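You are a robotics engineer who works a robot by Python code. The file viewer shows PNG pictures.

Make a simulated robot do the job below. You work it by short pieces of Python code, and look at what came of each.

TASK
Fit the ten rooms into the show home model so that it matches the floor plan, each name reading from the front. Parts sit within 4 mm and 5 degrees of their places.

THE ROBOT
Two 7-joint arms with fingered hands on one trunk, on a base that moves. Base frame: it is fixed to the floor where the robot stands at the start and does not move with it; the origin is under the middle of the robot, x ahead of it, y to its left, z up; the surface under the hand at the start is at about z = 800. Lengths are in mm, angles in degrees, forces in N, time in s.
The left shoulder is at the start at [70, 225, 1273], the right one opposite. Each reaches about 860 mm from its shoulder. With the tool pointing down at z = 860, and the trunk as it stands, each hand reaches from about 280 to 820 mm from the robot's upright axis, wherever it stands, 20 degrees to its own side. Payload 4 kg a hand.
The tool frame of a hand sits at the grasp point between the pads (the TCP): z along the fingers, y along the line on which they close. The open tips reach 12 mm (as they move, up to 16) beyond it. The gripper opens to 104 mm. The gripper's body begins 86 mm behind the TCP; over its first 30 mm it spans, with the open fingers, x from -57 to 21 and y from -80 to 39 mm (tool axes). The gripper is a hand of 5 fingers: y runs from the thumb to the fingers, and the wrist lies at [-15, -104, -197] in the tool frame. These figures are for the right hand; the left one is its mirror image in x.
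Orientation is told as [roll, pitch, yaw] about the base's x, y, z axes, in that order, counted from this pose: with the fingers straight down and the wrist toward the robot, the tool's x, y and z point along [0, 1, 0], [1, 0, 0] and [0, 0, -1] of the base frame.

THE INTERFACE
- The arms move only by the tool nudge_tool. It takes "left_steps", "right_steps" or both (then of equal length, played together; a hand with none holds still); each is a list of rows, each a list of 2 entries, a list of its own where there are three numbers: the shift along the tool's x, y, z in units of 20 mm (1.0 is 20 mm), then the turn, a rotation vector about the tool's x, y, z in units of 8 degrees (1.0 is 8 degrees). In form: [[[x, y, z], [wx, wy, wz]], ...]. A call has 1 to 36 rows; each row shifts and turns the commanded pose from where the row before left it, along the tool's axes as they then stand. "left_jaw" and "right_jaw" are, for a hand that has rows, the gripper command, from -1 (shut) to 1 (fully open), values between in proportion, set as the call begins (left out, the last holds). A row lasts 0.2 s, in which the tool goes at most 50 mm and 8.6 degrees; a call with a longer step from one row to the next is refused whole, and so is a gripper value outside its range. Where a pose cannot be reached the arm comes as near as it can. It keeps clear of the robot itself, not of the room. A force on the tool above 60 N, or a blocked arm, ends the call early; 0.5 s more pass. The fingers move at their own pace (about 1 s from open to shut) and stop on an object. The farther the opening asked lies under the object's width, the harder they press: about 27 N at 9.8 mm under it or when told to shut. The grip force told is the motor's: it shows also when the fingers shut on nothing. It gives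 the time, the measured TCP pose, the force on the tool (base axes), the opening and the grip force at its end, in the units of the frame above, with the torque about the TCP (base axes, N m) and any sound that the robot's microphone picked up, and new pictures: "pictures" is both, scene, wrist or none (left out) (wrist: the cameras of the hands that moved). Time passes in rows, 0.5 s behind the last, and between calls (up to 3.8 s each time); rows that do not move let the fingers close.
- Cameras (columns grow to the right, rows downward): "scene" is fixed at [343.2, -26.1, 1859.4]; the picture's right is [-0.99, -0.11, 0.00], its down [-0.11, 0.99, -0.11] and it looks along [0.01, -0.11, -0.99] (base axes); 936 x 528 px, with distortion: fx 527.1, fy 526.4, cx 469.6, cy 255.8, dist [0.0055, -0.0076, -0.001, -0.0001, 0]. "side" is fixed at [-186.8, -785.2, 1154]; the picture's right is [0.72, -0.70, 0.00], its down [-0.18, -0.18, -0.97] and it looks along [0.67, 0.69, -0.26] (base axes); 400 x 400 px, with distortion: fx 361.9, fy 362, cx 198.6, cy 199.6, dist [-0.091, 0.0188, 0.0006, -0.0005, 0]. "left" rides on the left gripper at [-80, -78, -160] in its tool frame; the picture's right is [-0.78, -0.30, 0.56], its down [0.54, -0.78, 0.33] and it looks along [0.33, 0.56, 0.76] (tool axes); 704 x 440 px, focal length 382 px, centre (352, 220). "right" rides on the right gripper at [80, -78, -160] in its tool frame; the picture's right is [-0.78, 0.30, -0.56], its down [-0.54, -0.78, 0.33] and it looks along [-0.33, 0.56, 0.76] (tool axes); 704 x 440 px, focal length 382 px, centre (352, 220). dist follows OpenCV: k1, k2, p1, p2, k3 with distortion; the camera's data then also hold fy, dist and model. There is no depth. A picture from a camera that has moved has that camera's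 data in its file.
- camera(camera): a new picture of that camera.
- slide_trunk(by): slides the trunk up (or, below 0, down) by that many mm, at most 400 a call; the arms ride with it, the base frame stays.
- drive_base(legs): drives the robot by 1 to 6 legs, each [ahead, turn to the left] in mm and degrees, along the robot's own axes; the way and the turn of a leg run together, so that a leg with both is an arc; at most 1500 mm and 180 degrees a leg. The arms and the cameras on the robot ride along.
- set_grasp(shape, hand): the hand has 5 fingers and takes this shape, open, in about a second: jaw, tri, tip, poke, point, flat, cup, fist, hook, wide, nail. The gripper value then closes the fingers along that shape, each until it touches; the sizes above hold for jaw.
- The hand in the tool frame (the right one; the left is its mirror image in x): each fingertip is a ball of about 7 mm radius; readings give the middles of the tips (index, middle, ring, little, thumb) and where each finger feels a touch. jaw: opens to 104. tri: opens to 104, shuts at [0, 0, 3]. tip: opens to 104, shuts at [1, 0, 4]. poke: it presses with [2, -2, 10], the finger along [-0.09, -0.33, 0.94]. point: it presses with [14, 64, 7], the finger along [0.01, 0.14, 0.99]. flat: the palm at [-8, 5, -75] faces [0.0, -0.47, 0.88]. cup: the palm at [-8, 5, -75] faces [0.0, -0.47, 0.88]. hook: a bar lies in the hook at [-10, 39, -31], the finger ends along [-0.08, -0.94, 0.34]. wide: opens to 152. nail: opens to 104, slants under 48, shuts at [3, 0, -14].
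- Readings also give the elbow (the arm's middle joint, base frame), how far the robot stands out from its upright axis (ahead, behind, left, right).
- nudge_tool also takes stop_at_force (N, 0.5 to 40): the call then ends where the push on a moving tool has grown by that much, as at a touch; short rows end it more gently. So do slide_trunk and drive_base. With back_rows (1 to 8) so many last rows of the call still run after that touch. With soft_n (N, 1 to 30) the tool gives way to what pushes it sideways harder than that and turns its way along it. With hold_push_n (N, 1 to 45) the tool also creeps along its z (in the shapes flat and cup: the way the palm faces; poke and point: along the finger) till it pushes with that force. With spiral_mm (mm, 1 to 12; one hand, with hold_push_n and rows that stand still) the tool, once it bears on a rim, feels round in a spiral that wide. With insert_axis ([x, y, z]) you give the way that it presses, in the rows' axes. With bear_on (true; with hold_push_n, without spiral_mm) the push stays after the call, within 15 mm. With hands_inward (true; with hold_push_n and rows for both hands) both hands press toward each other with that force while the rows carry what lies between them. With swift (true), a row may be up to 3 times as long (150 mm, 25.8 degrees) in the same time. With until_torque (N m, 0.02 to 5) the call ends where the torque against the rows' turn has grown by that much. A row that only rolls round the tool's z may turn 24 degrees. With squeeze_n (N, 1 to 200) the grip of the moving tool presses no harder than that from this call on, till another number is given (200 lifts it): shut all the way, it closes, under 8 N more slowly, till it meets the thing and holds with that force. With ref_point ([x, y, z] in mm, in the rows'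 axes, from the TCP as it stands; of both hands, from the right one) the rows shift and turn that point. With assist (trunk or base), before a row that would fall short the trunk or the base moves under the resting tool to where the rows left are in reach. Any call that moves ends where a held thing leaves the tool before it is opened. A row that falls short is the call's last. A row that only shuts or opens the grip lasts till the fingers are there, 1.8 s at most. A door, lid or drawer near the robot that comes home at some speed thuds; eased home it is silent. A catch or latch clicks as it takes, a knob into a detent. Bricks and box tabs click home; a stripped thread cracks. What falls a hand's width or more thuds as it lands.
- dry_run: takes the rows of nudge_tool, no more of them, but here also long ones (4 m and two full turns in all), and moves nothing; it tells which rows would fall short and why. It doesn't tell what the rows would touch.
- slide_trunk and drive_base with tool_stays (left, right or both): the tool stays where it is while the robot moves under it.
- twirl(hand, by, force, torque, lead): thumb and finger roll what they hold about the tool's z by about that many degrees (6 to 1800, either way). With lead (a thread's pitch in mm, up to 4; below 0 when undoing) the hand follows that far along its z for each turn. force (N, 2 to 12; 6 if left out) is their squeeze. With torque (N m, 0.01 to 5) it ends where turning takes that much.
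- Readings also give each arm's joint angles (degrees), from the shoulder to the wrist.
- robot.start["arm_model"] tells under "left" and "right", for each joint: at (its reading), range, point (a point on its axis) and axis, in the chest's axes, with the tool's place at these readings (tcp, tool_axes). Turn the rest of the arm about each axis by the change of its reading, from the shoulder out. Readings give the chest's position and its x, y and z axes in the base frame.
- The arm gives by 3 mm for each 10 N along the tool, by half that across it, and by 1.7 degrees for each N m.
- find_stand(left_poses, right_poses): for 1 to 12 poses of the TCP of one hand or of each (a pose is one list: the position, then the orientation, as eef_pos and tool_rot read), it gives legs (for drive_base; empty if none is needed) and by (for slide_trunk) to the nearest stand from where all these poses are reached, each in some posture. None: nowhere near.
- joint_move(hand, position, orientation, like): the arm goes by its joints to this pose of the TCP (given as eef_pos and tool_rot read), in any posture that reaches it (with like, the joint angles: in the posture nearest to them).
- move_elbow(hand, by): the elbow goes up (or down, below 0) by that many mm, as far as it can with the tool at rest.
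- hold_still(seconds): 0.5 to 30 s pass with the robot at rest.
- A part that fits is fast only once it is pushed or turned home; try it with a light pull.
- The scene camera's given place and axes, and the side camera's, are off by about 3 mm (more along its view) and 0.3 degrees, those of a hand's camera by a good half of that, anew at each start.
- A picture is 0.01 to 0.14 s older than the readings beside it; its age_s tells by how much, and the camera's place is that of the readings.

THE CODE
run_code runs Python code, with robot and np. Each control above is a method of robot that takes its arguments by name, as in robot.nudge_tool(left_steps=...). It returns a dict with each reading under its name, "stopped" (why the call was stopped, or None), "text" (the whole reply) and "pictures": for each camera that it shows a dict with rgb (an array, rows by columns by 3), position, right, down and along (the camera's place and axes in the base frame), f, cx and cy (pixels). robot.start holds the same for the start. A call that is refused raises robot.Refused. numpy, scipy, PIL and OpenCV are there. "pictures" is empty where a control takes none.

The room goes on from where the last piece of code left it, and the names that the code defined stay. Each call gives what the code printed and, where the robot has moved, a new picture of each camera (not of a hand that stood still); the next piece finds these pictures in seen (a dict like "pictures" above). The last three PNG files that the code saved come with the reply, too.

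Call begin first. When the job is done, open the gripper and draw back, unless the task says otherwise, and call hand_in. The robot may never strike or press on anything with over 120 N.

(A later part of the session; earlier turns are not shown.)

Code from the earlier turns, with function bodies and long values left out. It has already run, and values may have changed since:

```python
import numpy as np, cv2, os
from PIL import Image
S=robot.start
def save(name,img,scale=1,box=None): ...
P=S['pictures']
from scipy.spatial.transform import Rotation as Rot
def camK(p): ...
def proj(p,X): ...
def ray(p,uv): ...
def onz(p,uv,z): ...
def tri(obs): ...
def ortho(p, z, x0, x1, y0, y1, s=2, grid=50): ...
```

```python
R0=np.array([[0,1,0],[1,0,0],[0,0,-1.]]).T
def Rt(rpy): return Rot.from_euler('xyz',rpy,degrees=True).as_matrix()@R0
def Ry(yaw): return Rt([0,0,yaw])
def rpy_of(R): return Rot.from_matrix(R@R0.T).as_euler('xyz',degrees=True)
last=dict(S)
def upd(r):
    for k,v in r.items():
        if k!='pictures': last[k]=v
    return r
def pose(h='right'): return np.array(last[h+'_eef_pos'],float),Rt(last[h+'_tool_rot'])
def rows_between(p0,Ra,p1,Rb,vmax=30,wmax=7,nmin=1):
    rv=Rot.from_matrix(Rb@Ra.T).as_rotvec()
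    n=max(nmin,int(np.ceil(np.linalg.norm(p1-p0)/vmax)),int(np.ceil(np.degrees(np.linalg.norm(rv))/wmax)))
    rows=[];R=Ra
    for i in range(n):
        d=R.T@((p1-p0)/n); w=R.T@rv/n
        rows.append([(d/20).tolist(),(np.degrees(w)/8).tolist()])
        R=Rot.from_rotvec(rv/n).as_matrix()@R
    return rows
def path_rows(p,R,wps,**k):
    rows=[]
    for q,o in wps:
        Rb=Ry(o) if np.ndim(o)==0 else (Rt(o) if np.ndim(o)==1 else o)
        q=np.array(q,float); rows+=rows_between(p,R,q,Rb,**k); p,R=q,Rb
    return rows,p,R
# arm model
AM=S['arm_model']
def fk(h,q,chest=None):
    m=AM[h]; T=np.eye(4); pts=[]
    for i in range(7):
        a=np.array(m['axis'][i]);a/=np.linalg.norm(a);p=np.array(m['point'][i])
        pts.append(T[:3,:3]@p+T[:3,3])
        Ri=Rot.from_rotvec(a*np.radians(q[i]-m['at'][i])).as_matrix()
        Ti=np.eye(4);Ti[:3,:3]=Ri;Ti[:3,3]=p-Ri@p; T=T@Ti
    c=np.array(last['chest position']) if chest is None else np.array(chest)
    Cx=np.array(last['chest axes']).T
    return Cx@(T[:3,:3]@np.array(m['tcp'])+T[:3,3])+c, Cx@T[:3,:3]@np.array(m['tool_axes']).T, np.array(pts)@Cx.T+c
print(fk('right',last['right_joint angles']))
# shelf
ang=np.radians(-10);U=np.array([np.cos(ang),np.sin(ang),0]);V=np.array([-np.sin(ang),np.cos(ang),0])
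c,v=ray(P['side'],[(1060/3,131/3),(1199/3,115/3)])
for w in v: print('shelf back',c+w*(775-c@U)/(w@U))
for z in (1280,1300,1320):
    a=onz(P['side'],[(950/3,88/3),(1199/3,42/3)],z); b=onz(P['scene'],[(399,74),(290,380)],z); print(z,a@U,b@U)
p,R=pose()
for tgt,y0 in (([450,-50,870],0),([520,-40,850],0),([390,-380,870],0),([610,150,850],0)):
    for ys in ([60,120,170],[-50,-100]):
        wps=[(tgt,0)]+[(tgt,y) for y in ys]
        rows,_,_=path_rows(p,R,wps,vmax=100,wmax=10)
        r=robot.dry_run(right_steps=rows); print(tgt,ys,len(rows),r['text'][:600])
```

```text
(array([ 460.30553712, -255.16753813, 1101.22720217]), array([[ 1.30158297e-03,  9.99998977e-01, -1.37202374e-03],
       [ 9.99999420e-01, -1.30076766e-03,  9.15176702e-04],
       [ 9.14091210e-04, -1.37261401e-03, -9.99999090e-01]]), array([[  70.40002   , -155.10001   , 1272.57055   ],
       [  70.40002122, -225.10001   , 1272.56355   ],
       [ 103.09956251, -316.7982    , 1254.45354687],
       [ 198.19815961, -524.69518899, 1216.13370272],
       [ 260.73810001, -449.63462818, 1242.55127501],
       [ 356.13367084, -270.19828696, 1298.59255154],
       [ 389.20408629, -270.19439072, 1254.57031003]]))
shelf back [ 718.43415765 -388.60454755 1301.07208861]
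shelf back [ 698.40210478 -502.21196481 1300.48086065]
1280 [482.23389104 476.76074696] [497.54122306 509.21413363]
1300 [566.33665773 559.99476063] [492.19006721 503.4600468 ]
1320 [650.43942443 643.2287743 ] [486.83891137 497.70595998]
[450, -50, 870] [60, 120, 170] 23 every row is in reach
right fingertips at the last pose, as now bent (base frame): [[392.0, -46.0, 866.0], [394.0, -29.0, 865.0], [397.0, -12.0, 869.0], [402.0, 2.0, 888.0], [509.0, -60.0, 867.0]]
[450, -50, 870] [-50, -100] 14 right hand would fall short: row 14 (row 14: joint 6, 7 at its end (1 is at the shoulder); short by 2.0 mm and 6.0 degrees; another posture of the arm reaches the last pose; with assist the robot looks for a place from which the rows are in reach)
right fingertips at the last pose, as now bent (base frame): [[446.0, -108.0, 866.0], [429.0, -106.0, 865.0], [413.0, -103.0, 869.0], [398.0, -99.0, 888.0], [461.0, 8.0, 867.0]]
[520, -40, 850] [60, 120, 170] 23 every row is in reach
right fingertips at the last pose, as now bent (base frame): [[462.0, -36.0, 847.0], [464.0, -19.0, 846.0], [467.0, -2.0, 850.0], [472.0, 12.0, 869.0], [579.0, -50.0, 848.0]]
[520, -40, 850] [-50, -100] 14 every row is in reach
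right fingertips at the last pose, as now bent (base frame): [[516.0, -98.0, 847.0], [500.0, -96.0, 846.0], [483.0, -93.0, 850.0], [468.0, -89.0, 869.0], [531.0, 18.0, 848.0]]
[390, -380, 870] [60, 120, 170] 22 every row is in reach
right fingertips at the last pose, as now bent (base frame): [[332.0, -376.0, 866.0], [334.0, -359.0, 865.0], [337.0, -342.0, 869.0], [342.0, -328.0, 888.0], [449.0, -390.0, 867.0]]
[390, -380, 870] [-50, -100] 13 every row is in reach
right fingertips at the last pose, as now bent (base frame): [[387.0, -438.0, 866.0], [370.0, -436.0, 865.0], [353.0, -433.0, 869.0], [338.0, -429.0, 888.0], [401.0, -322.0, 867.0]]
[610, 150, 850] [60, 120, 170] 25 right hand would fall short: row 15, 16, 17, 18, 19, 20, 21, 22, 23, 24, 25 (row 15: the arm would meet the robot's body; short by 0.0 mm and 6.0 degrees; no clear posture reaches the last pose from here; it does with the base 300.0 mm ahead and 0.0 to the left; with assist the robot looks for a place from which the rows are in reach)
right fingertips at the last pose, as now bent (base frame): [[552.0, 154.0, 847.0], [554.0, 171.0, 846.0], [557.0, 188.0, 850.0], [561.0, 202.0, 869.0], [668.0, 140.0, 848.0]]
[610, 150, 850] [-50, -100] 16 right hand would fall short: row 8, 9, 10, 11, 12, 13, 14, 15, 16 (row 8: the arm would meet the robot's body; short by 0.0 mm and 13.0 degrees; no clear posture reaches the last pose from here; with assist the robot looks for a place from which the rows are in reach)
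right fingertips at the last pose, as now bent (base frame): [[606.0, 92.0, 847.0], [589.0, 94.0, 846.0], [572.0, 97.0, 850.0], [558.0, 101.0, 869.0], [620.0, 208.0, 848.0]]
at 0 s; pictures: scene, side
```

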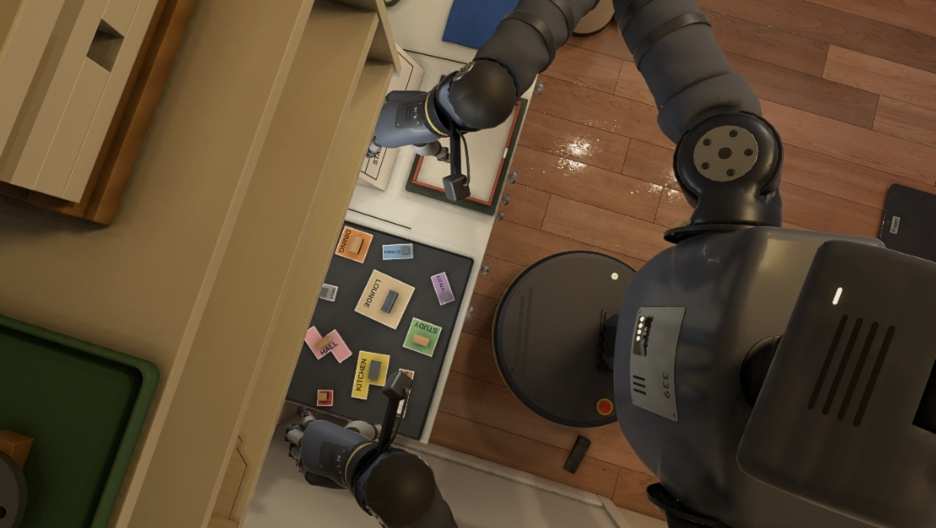

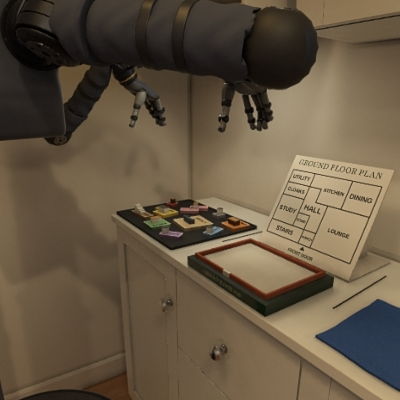

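```python
def brief(r,h='right'):
    print('t',r['t'],'pos',r[h+'_eef_pos'],'rot',r[h+'_tool_rot'],'F',r[h+'_ft_force'],'w',r[h+'_grip_width'],'gf',r[h+'_grasp_force'],'elb',r[h+'_elbow'],'stop',r['stopped'])
    extra=[l for l in r['text'].split('\n') if l.split(':')[0] not in S]
    if extra: print('   ',extra)
def nudge(h,rows,jaw=None,quiet=False,**k):
    a={h+'_steps':rows}
    if jaw is not None: a[h+'_jaw']=jaw
    r=upd(robot.nudge_tool(**a,**k))
    if not quiet or r['stopped']: brief(r,h)
    return r
ZERO=[[0,0,0],[0,0,0]]
def go(wps,h='right',jaw=None,vmax=30,wmax=7,check=True,quiet=False,**k):
    p,R=pose(h); rows,_,_=path_rows(p,R,wps,vmax=vmax,wmax=wmax)
    r=None
    for i in range(0,len(rows),35):
        part=rows[i:i+35]
        if check:
            d=robot.dry_run(**{h+'_steps':part})
            if 'every row is in reach' not in d['text']:
                raise RuntimeError(d['text'])
        r=nudge(h,part+[ZERO],jaw,quiet,**k)
        if r['stopped']: raise RuntimeError('stopped '+str(r['stopped']))
    return r
shots=[]
def shot(h='right',tag=''):
    r=robot.camera(camera=h); 
    p=dict(r['pictures'][h]); 
    if h+'_eef_pos' in r: upd(r)
    if h in('left','right'):
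        p['tp'],p['tR']=pose(h); p['tips']=last[h+'_fingertips']
    p['tag']=tag; p['hand']=h; shots.append(p); return p
r=upd(robot.set_grasp(shape='tip',hand='right')); print(r['text'])
r=go([([400,-370,1000],-10)],jaw=0)
p=shot(tag='model1'); print(last['right_fingertips'],last['right_joint angles'])
```

```text
t: 0.9
left_eef_pos: [499.5, 143.9, 1091.6]
left_tool_rot: [0.0, 0.0, 0.2]
left_ft_force: [-0.3, -0.4, 0.6]
left_moment: [0.02, 0.0, 0.02]
left_grip_width: 103.6
left_grasp_force: 0.1
left_shape: jaw
left_fingertips: [[-6.5, 58.2, 3.5], [11.0, 59.7, 4.4], [28.9, 59.7, 0.0], [43.2, 56.6, -18.5], [-0.3, -58.7, 1.8]]
left_joint angles: [45.5, 25.5, -32.7, 124.7, 28.9, -115.0, 45.5]
left_elbow: [296.1, 356.8, 1072.5]
right_eef_pos: [459.8, -254.8, 1102.4]
right_tool_rot: [0.0, 0.2, -0.1]
right_ft_force: [-1.0, -0.4, -0.2]
right_moment: [-0.01, 0.02, 0.0]
right_grip_width: 103.1
right_grasp_force: 0.1
right_shape: tip
right_fingertips: [[1.0, 58.0, 2.5], [-8.6, -4.0, -42.3], [-24.9, -7.4, -49.4], [-37.4, -7.9, -56.1], [0.2, -59.5, 2.5]]
right_joint angles: [61.1, 67.8, -51.6, 133.4, 57.8, -86.6, 58.6]
right_elbow: [198.6, -524.8, 1218.7]
trunk travel left (down, up): [-768.0, 172.0]
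robot x, y, heading: [2.0, 3.0, -0.1]
stands out: [576.0, 270.0, 432.0, 599.0]
chest position: [0.5, -0.2, 1272.5]
chest axes: [[1.0, 0.0, -0.0001], [0.0, 1.0, 0.0001], [0.0001, -0.0001, 1.0]]
t 2.6 pos [398.7, -370.3, 997.9] rot [0.4, -0.3, -9.9] F [-0.2, 0.9, 0.1] w 50.6 gf 0.1 elb [68.2, -556.8, 1292.4] stop None
    ["right joints allow a turn about the tool's z of: [100.0, -30.0]"]
[[0.1, 33.2, 3.9], [-9.1, -3.7, -47.1], [-25.3, -6.8, -54.5], [-36.6, -7.9, -61.5], [0.6, -33.6, 2.4]] [40.5, 96.3, -61.3, 136.4, 41.3, -53.9, 70.6]
at 3 s; pictures: scene, right, side
```

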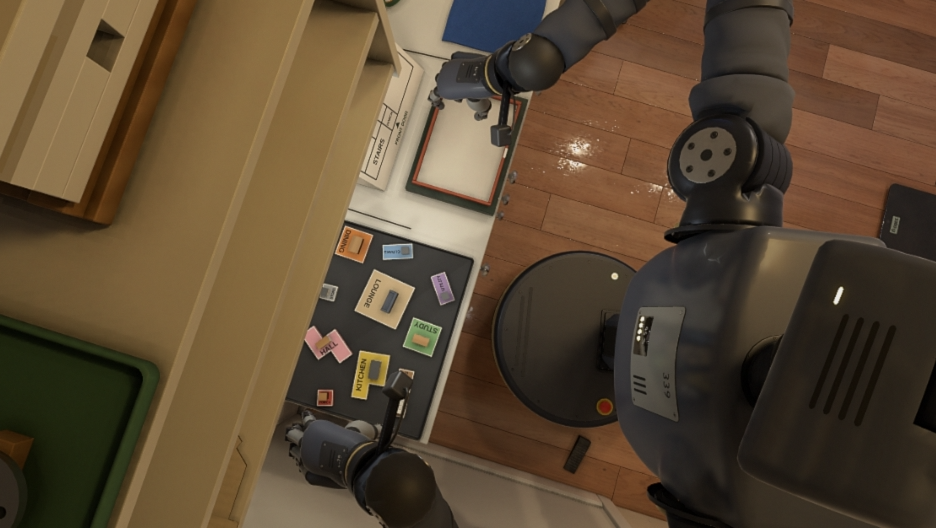

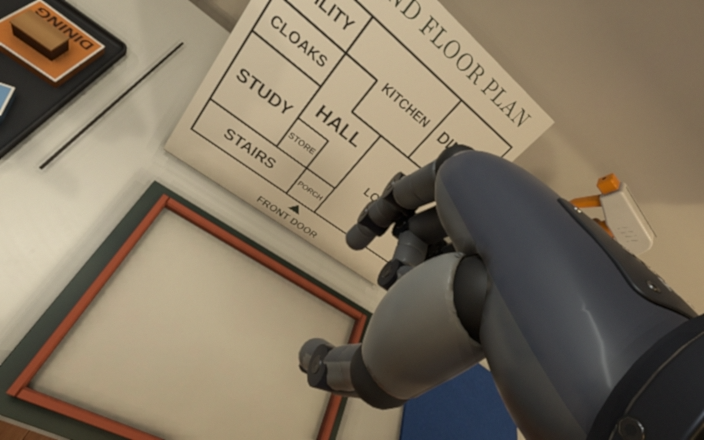

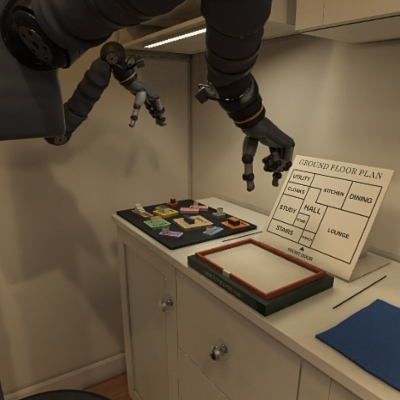

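```python
ims=[]
for tag,pos,yaw in [('model2',[365,-400,970],-10),('model3',[390,-420,910],-10),('model4',[400,-420,950],-45),('model5',[420,-400,950],40),('model6',[440,-370,950],90),('model7',[430,-330,960],135)]:
    go([(pos,yaw)]); p=shot(tag=tag); ims.append(p['rgb'])
save('a.png',np.vstack([np.hstack(ims[0:2]),np.hstack(ims[2:4]),np.hstack(ims[4:6])]))
```

```text
t 3.5 pos [365.8, -399.0, 971.2] rot [-0.5, 0.2, -10.0] F [0.4, 0.2, -0.5] w 50.7 gf 0.2 elb [38.9, -550.5, 1322.1] stop None
    ["right joints allow a turn about the tool's z of: [110.0, -20.0]"]
t 4.8 pos [390.1, -420.7, 908.2] rot [0.3, 0.1, -10.0] F [-0.7, 0.0, 0.5] w 50.7 gf 0.1 elb [70.7, -556.5, 1282.2] stop None
    ["right joints allow a turn about the tool's z of: [120.0, -20.0]"]
t 6.3 pos [401.2, -420.3, 953.3] rot [0.2, 0.0, -45.1] F [-0.6, 0.1, 0.3] w 50.7 gf 0.1 elb [98.2, -554.7, 1252.4] stop None
    ["right joints allow a turn about the tool's z of: [80.0, -50.0]"]
t 9.4 pos [420.3, -399.8, 948.2] rot [-0.1, 0.2, 40.3] F [-0.1, -0.5, -0.2] w 50.7 gf 0.1 elb [79.7, -552.3, 1278.4] stop None
    ["right joints allow a turn about the tool's z of: [10.0, -170.0]"]
t 11.6 pos [437.7, -371.3, 949.8] rot [-0.4, 0.0, 89.7] F [-0.2, 0.2, 1.5] w 50.7 gf 0.1 elb [156.0, -537.8, 1202.3] stop None
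    ["right joints allow a turn about the tool's z of: [60.0, -120.0]"]
t 13.3 pos [432.6, -327.8, 960.0] rot [0.2, 0.0, 135.0] F [-0.4, -0.3, -0.1] w 50.7 gf 0.0 elb [227.5, -498.9, 1175.0] stop None
    ["right joints allow a turn about the tool's z of: [250.0, -80.0]"]
at 13 s; pictures: scene, right, side, a.png
```

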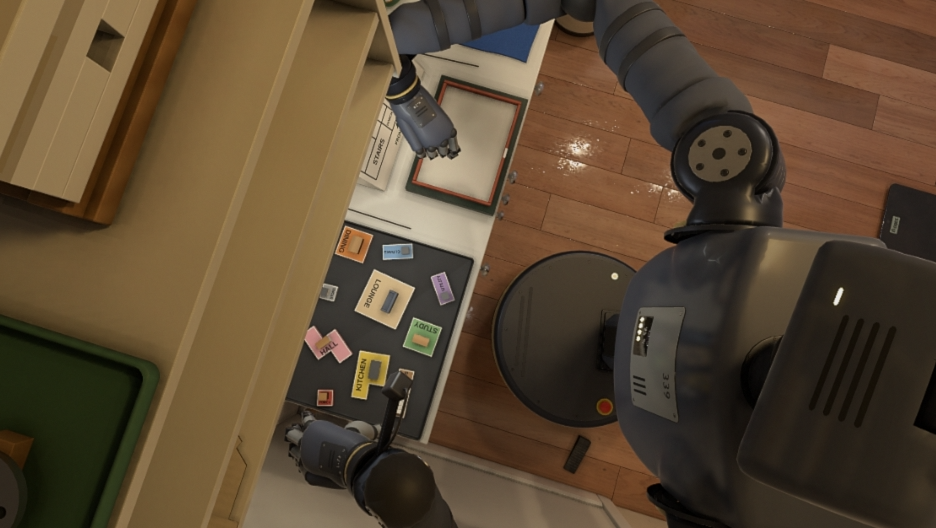

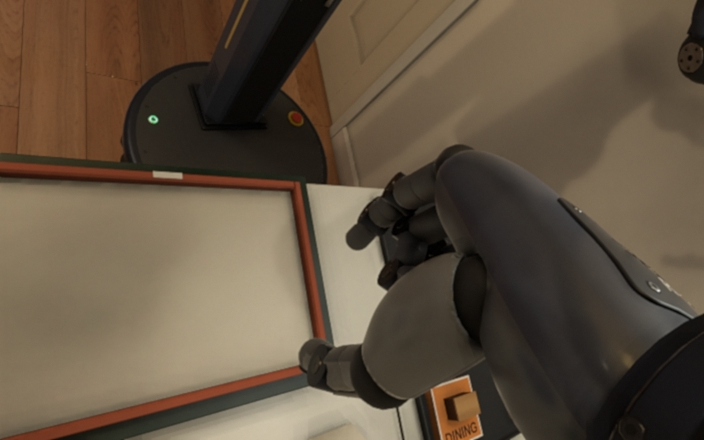

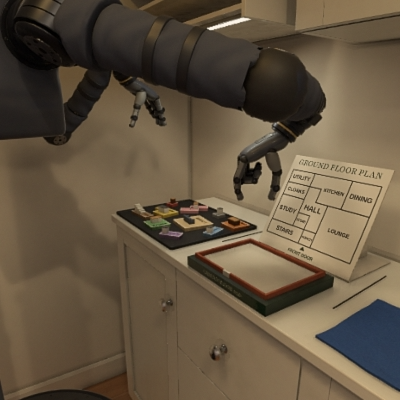

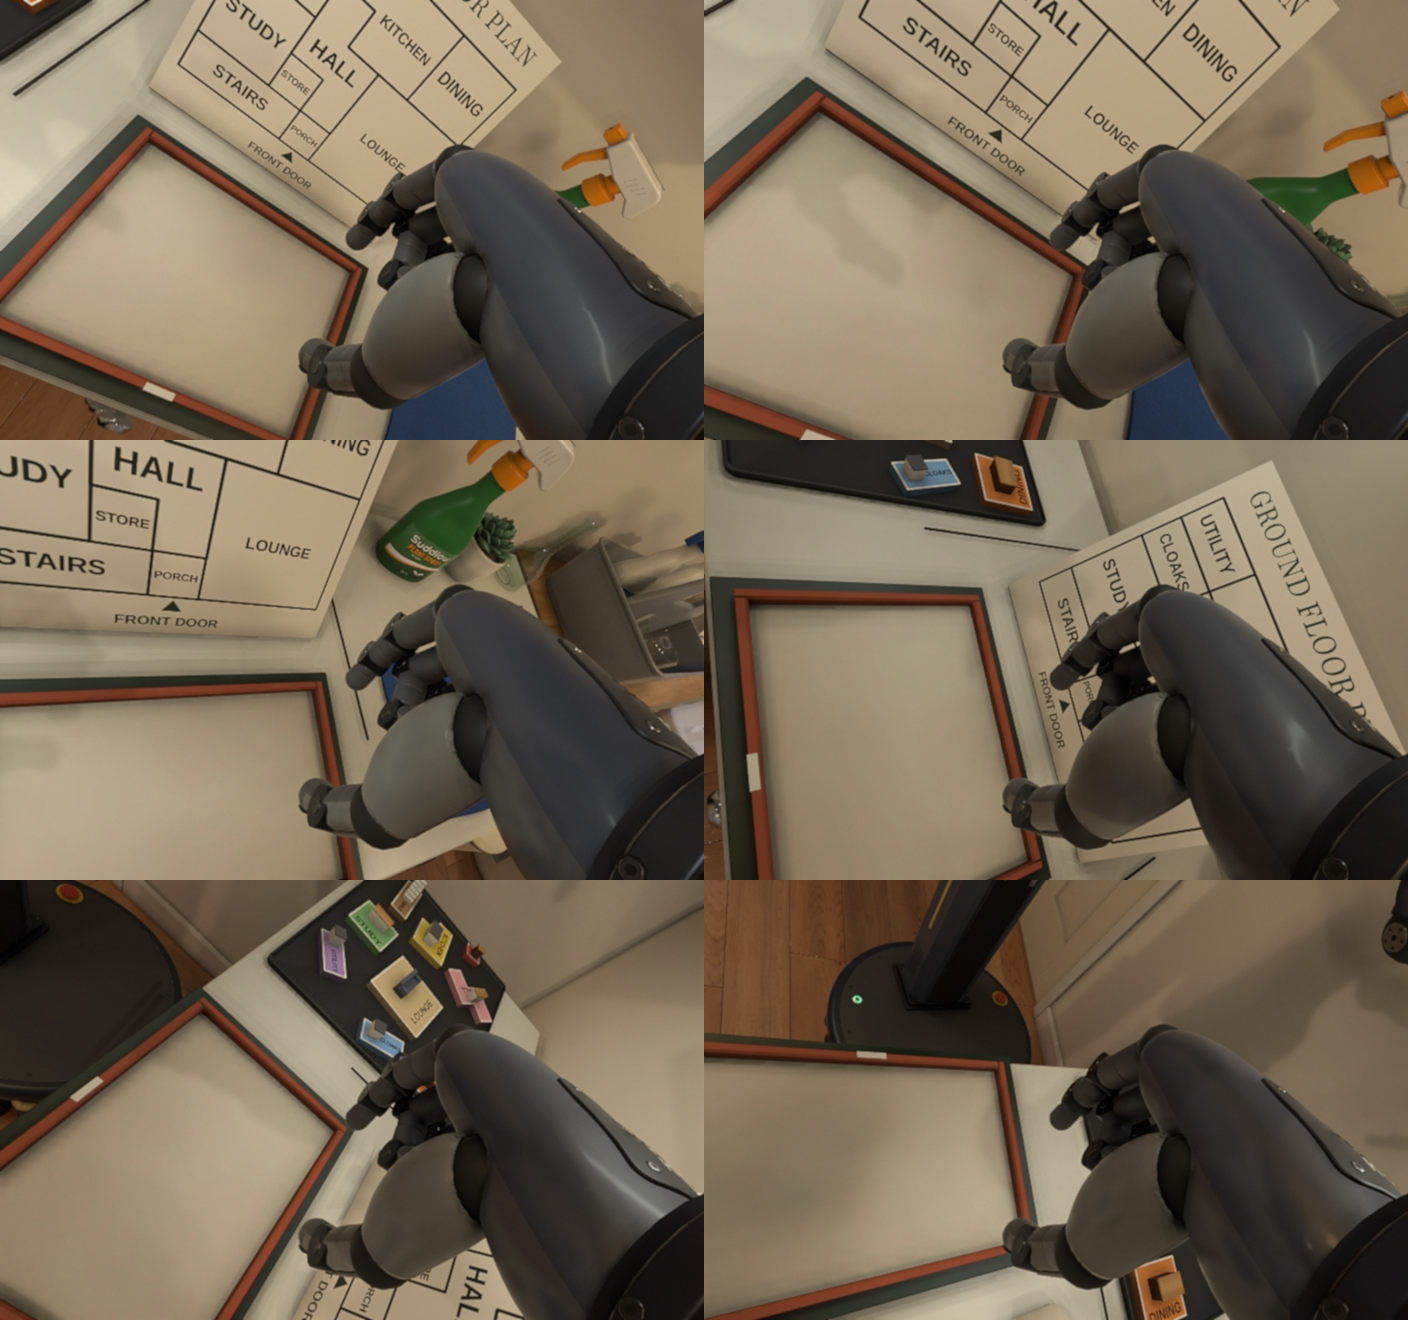

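```python
ims=[]
go([([420,-330,960],60)])
for tag,pos,yaw in [('mat1',[440,-170,950],50),('mat2',[460,-130,930],0),('mat3',[540,-130,930],-20),('mat4',[520,-50,930],30),('mat5',[480,0,930],75),('mat6',[560,0,920],60)]:
    go([(pos,yaw)]); p=shot(tag=tag); ims.append(p['rgb'])
save('a.png',np.vstack([np.hstack(ims[0:2]),np.hstack(ims[2:4]),np.hstack(ims[4:6])]))
```

```text
t 15.9 pos [419.4, -331.8, 960.5] rot [0.3, 0.1, 60.1] F [0.1, 1.1, -0.3] w 50.7 gf 0.0 elb [109.2, -550.2, 1243.5] stop None
    ["right joints allow a turn about the tool's z of: [170.0, -160.0]"]
t 17.7 pos [439.0, -169.5, 950.7] rot [0.0, -0.1, 49.9] F [-0.6, 0.1, -0.8] w 50.7 gf 0.1 elb [192.3, -508.1, 1161.1] stop None
    ["right joints allow a turn about the tool's z of: [80.0, -200.0]"]
t 19.8 pos [459.9, -130.0, 928.6] rot [0.2, -0.1, 0.1] F [-0.2, 0.2, 0.1] w 50.7 gf 0.1 elb [239.7, -425.9, 1073.3] stop None
    ["right joints allow a turn about the tool's z of: [30.0, -240.0]"]
t 21.1 pos [540.5, -130.8, 929.9] rot [-0.1, 0.1, -19.8] F [0.5, 0.3, -0.3] w 50.4 gf 0.0 elb [278.3, -370.6, 1063.5] stop None
    ["right joints allow a turn about the tool's z of: [30.0, -240.0]"]
t 23.2 pos [520.0, -48.7, 931.1] rot [-0.1, -0.3, 29.6] F [0.2, 0.3, 0.4] w 50.4 gf 0.1 elb [292.6, -381.5, 1088.2] stop None
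    ["right joints allow a turn about the tool's z of: [70.0, -190.0]"]
t 24.9 pos [480.8, -0.0, 927.1] rot [0.0, 0.0, 75.2] F [-0.2, 0.3, -0.2] w 50.4 gf 0.1 elb [314.2, -374.0, 1111.4] stop None
    ["right joints allow a turn about the tool's z of: [100.0, -150.0]"]
t 26.1 pos [560.9, -1.0, 921.8] rot [-0.1, -0.1, 60.0] F [-0.6, -0.6, -0.2] w 50.4 gf 0.0 elb [333.5, -344.0, 1111.7] stop None
    ["right joints allow a turn about the tool's z of: [130.0, -90.0]"]
at 26 s; pictures: scene, right, side, a.png
```

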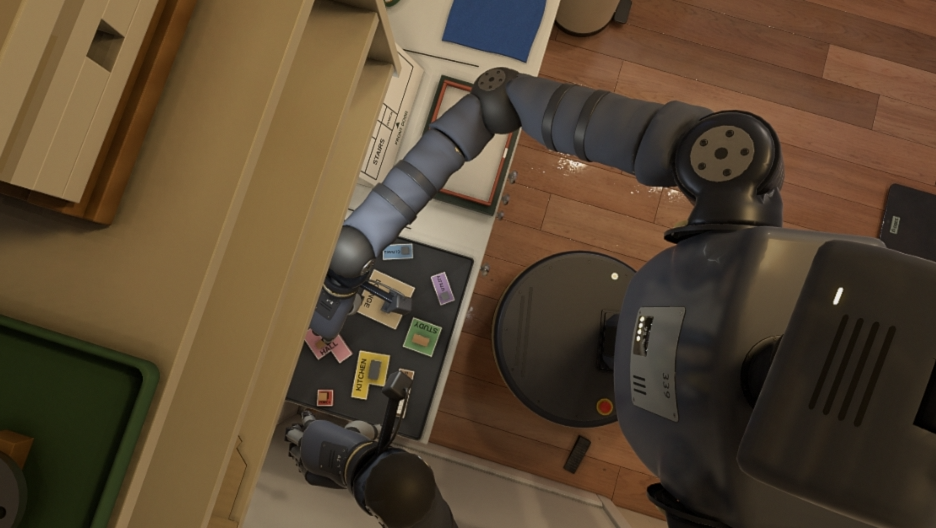

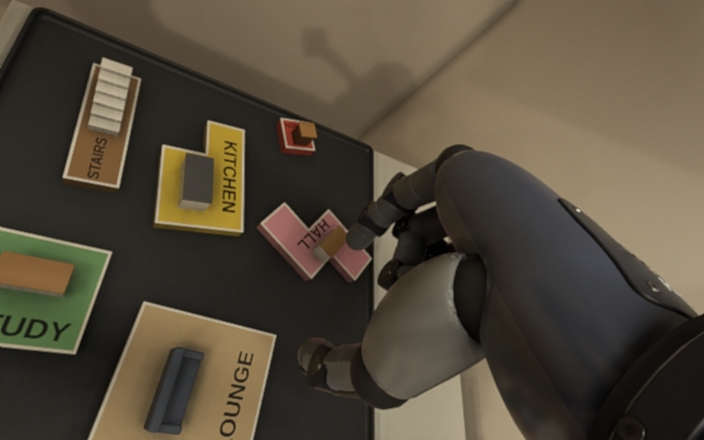

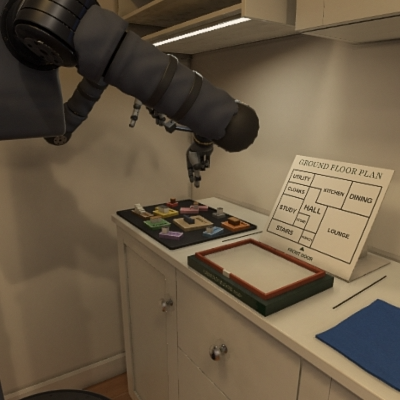

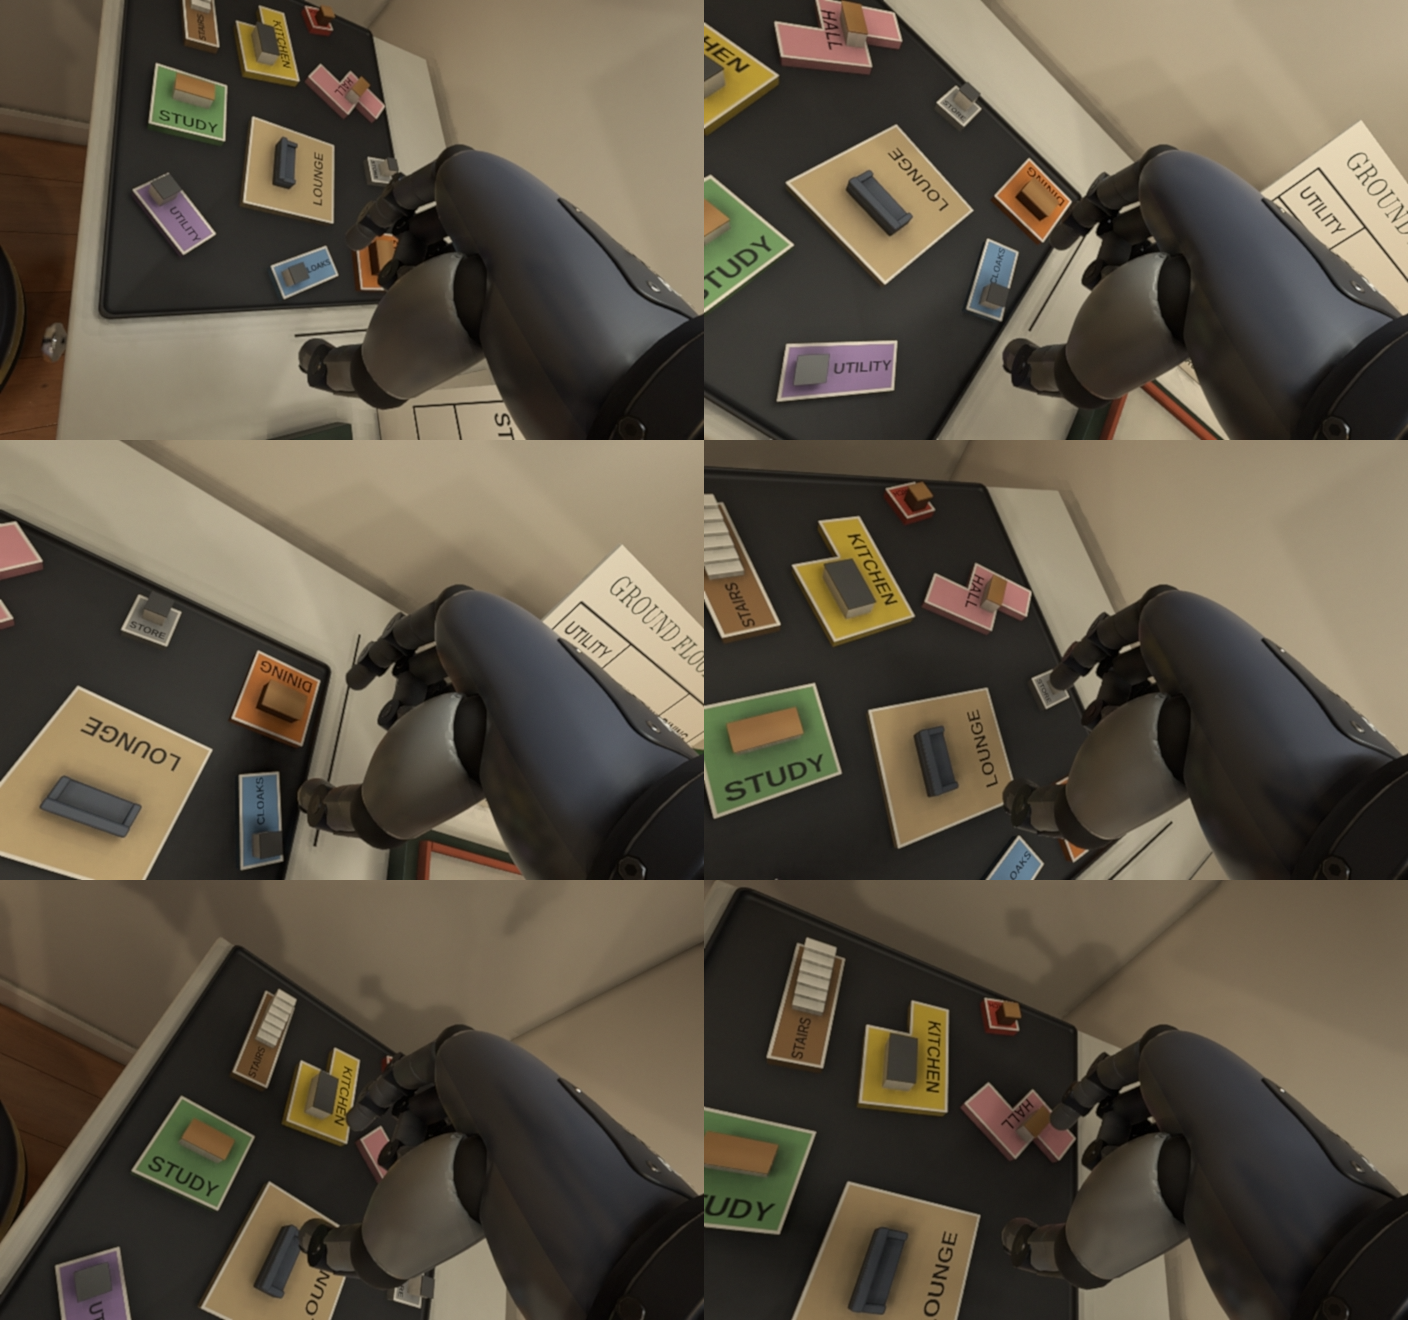

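```python
SH={p['tag']:p for p in shots}
from scipy.ndimage import map_coordinates, gaussian_filter1d
POLY={'UTILITY':[(0,4),(2,4),(2,5),(0,5)],'CLOAKS':[(0,3),(2,3),(2,4),(0,4)],'STUDY':[(0,1),(2,1),(2,3),(0,3)],
'STAIRS':[(0,0),(3,0),(3,1),(0,1)],'PORCH':[(3,0),(4,0),(4,1),(3,1)],'STORE':[(2,1),(3,1),(3,2),(2,2)],
'HALL':[(3,1),(4,1),(4,3),(3,3),(3,4),(2,4),(2,2),(3,2)],'KITCHEN':[(3,3),(5,3),(5,5),(2,5),(2,4),(3,4)],
'DINING':[(5,3),(7,3),(7,5),(5,5)],'LOUNGE':[(4,0),(7,0),(7,3),(4,3)]}
CEN={k:(np.min(v,0)+np.max(v,0))/2 for k,v in POLY.items()}
def poly(n,G,e):
    g=np.array(POLY[n],float)-CEN[n]; v=np.c_[g[:,1],-g[:,0]]*G
    d=np.roll(v,-1,0)-v; d/=np.linalg.norm(d,axis=1,keepdims=True); nin=np.c_[-d[:,1],d[:,0]]
    return v+e*(nin+np.roll(nin,1,0))
def R2(a): a=np.radians(a); return np.array([[np.cos(a),-np.sin(a)],[np.sin(a),np.cos(a)]])
def world(v,ps,z): return np.c_[v@R2(ps[2]).T+np.array(ps[:2]),np.full(len(v),z)]
TP={'KITCHEN':[524,110,-2.5],'STORE':[630,-40,-3],'LOUNGE':[517,-39,162],'DINING':[594,-141,168],'STAIRS':[461,137,174.5],'STUDY':[433,24,77],'CLOAKS':[503,-136,98],'UTILITY':[403,-74,25],'HALL':[620,60,-48],'PORCH':[607,162,-86]}
def draw(p,polys,scale=2,box=None,col=(0,255,255)):
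    im=cv2.resize(p['rgb'],None,fx=scale,fy=scale,interpolation=cv2.INTER_CUBIC)
    for X in polys:
        uv=proj(p,X)
        if np.abs(uv).max()>5000: continue
        cv2.polylines(im,[np.round(((uv+0.5)*scale-0.5)*16).astype(np.int32)],True,col,1,cv2.LINE_AA,4)
    if box is not None: im=im[box[1]*scale:box[3]*scale,box[0]*scale:box[2]*scale]
    return im
save('a.png',draw(SH['mat2'],[world(poly(n,30,1.2),TP[n],812) for n in TP]))
save('b.png',SH['model3']['rgb'],6,(20,50,220,200))
save('c.png',SH['mat6']['rgb'],5,(50,40,340,250))
p=shots[3]
for p in shots[:4]:
    K,d,R,c=camK(p); print(p['tR'].T@(c-p['tp']),Rot.from_matrix(R@p['tR']).as_rotvec())
```

```text
[  80.80813176  -76.51151536 -160.24257817] [ 0.67671973 -0.66861091 -2.50624375]
[  78.61455258  -76.60624806 -160.22569981] [ 0.67438085 -0.67251727 -2.5054419 ]
[  80.57936114  -77.29740331 -160.54562591] [ 0.67452093 -0.6730343  -2.50431495]
[  79.82768785  -78.98087921 -159.52232123] [ 0.67403616 -0.67143273 -2.50577457]
at 26 s; pictures: a.png, b.png, c.png
```

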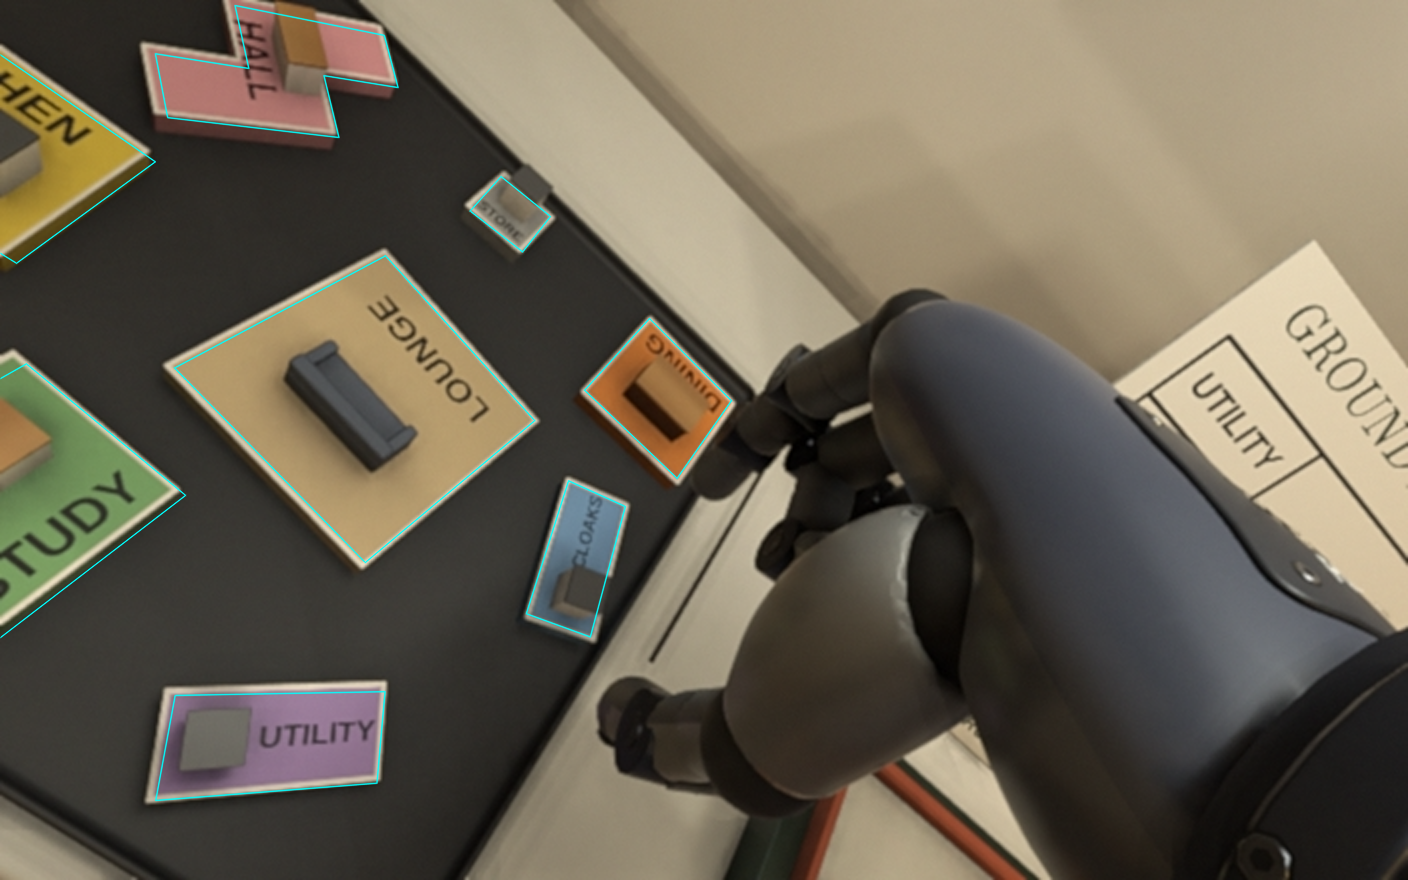

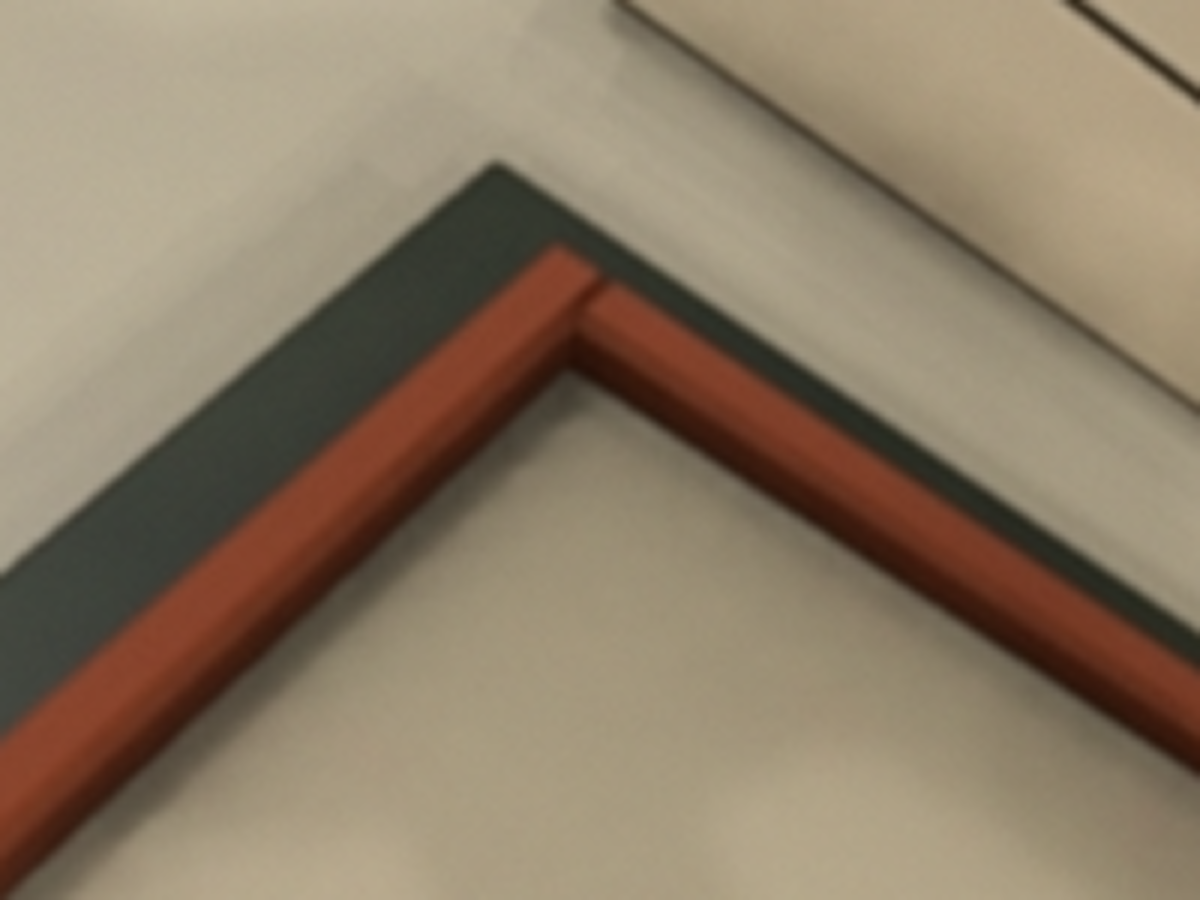

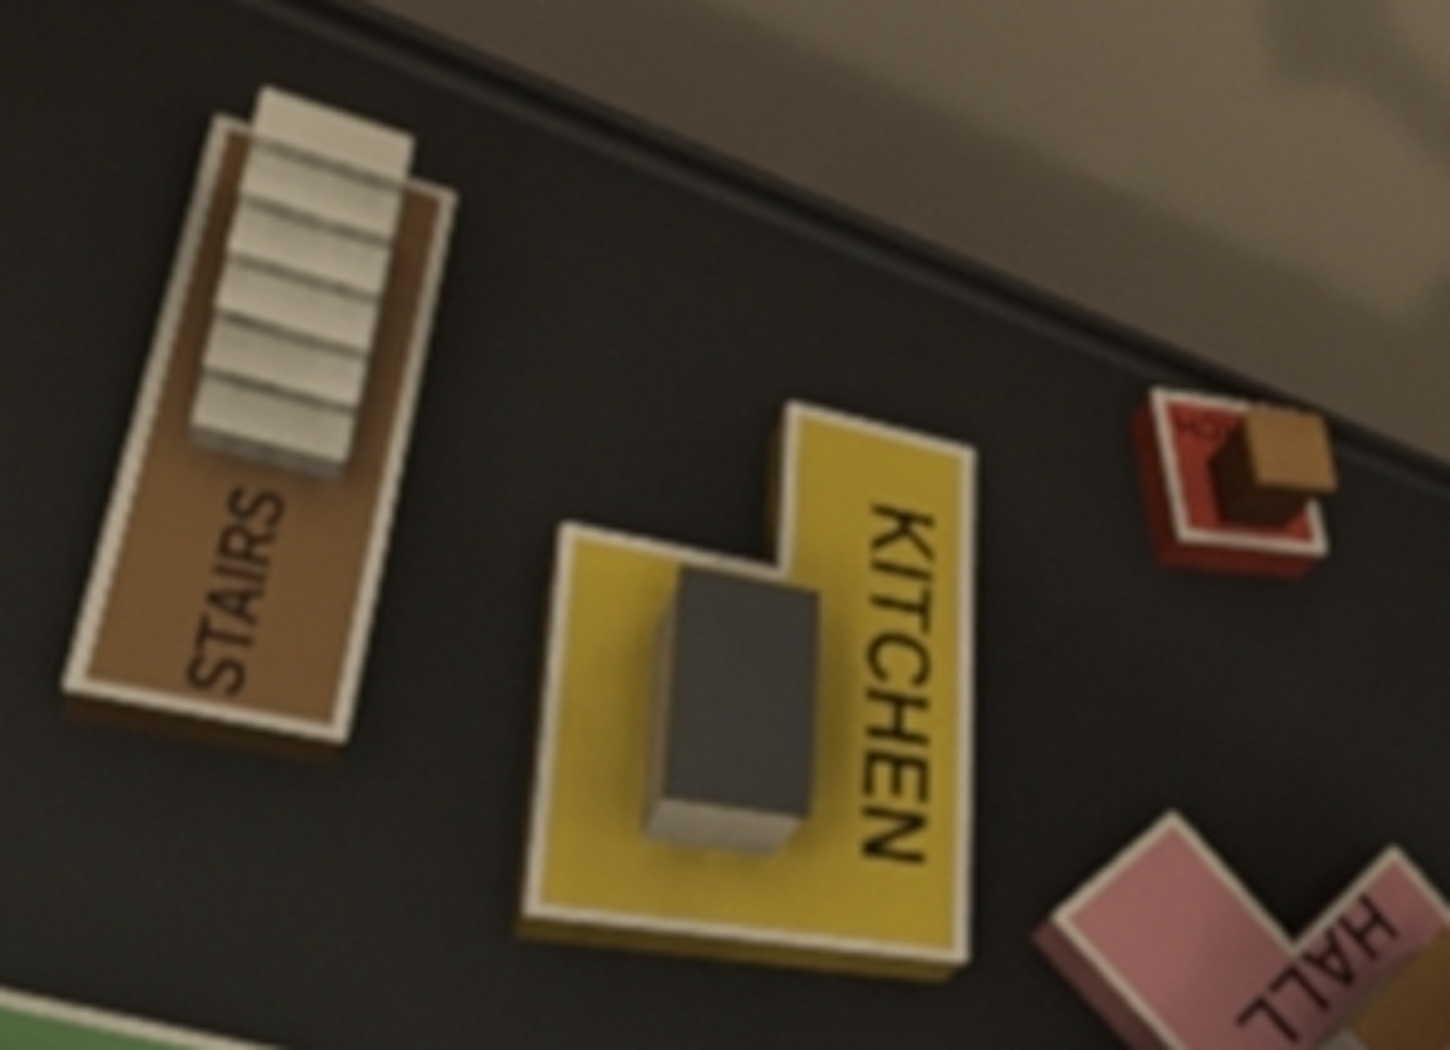

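```python
# hand mask (static part of the right picture)
HM=np.zeros((440,704),np.uint8)
cv2.fillPoly(HM,[np.array([(704,300),(640,250),(560,185),(500,148),(455,138),(430,155),(388,170),(340,228),(345,255),(372,262),(375,295),(358,335),(295,335),(295,392),(360,405),(400,415),(480,370),(520,440),(704,440)])],1)
def samples(X,step=3.0,margin=3.0,edges=None):
    out=[]
    for i in range(len(X)):
        if edges is not None and i not in edges: continue
        a,b=X[i],X[(i+1)%len(X)];L=np.linalg.norm(b-a)
        for t in np.linspace(margin/L,1-margin/L,max(2,int(L/step))): out.append((i,t))
    o=np.array(out); return o[:,0].astype(int),o[:,1]
def pts_on(X,i,t): return X[i]+(X[(i+1)%len(X)]-X[i])*t[:,None]
def profiles(p,img,X,i,t,w,mask=None):
    uv=proj(p,pts_on(X,i,t)); uv2=proj(p,pts_on(X,i,t+0.01)); d=uv2-uv; d/=np.linalg.norm(d,axis=1,keepdims=True)+1e-12
    nrm=np.c_[d[:,1],-d[:,0]]   # points to the inside of a CCW polygon seen from above
    s=np.arange(-w-3,w+3.01,0.25)
    pr=0
    for k in (-1,0,1):
        q=uv[:,None]+nrm[:,None]*s[None,:,None]+d[:,None]*k
        pr=pr+map_coordinates(img,[q[...,1],q[...,0]],order=1,mode='nearest')/3
    H,W=img.shape
    ok=(uv[:,0]>5)&(uv[:,0]<W-5)&(uv[:,1]>5)&(uv[:,1]<H-5)
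    if mask is not None:
        ok&=mask[np.clip(uv[:,1].astype(int),0,H-1),np.clip(uv[:,0].astype(int),0,W-1)]==0
    return uv,nrm,s,gaussian_filter1d(pr,2,axis=1),ok
def ridge(p,X,w=5,mask=None,step=3.0,thr=8):
    img=p['rgb'].astype(float); img=0.6*img[...,2]+0.4*img[...,1]
    i,t=samples(X,step); uv,nrm,s,pr,ok=profiles(p,img,X,i,t,w,mask)
    k=10
    sc=np.full_like(pr,-99); sc[:,k:-k]=pr[:,k:-k]-np.maximum(pr[:,:-2*k],pr[:,2*k:])
    lm=np.zeros_like(pr,bool); lm[:,1:-1]=(pr[:,1:-1]>=pr[:,:-2])&(pr[:,1:-1]>pr[:,2:])
    sc[~lm]=-99; sc[:,np.abs(s)>w]=-99
    j=np.argmax(np.where(sc>thr,pr+sc,-99),1); r=np.arange(len(j)); ok&=sc[r,j]>thr
    j=np.clip(j,1,len(s)-2); a,b,c=pr[r,j-1],pr[r,j],pr[r,j+1]; off=s[j]+0.25*0.5*(a-c)/(a-2*b+c-1e-9)
    m=uv+nrm*off[:,None]
    return i[ok],t[ok],m[ok],nrm[ok]
def stepedge(p,X,img,sign,w=5,mask=None,edges=None,thr=3,step=4.0):
    i,t=samples(X,step,6,edges); uv,nrm,s,pr,ok=profiles(p,img,X,i,t,w,mask)
    g=sign*np.gradient(pr,s,axis=1); g2=g.copy(); g2[:,np.abs(s)>w]=-99
    j=np.argmax(g2,1); r=np.arange(len(j)); ok&=(g[r,j]>thr)&(np.abs(s[j])<w-0.2)
    a,b,c=g[r,j-1],g[r,j],g[r,j+1]; off=s[j]+0.25*np.clip(0.5*(a-c)/(a-2*b+c-1e-9),-1,1)
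    return i[ok],t[ok],(uv+nrm*off[:,None])[ok],nrm[ok]
def adj(p,d,f=None):
    K,_,R,c=camK(p); q=dict(p); q['position']=c+R.T@d[:3]
    Rn=Rot.from_rotvec(np.radians(d[3:6])).as_matrix()@R
    q['right'],q['down'],q['along']=Rn
    if f is not None:q['f']=f
    return q
def rect(a,b): return np.array([[-a,b],[-a,-b],[a,-b],[a,b]],float)  # edges: 0 front,1 right,2 back,3 left
print(tri([(SH['model3'],(20+570/6,50+370/6)),(SH['model2'],(153,144)),(SH['model5'],(975-704,605-440))]))
print(tri([(SH['model3'],(20+560/6,50+243/6)),(SH['model2'],(150,127)),(SH['model5'],(981-704,595-440)),(SH['model6'],(346,1130-880))]))
print(tri([(SH['model5'],(735-704,589-440)),(SH['model6'],(202,1000-880)),(SH['model7'],(1005-704,1062-880))]))
print(tri([(SH['model2'],(364,268)),(SH['model4'],(323,682-440))]))
save('a.png',ortho(SH['model2'],822,260,520,-520,-220,4))
save('b.png',ortho(SH['model5'],822,260,520,-520,-220,4))
```

```text
(array([ 476.52701665, -284.91931083,  835.47150092]), [2.4, 1.2, 1.7])
(array([ 487.54203211, -277.99727644,  835.57554192]), [1.6, 1.6, 0.5, 2.6])
(array([ 325.24251123, -248.11934487,  834.86909005]), [0.5, 1.9, 1.5])
(array([ 443.79598495, -490.4013937 ,  846.58237346]), [0.7, 0.7])
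at 26 s; pictures: a.png, b.png
```

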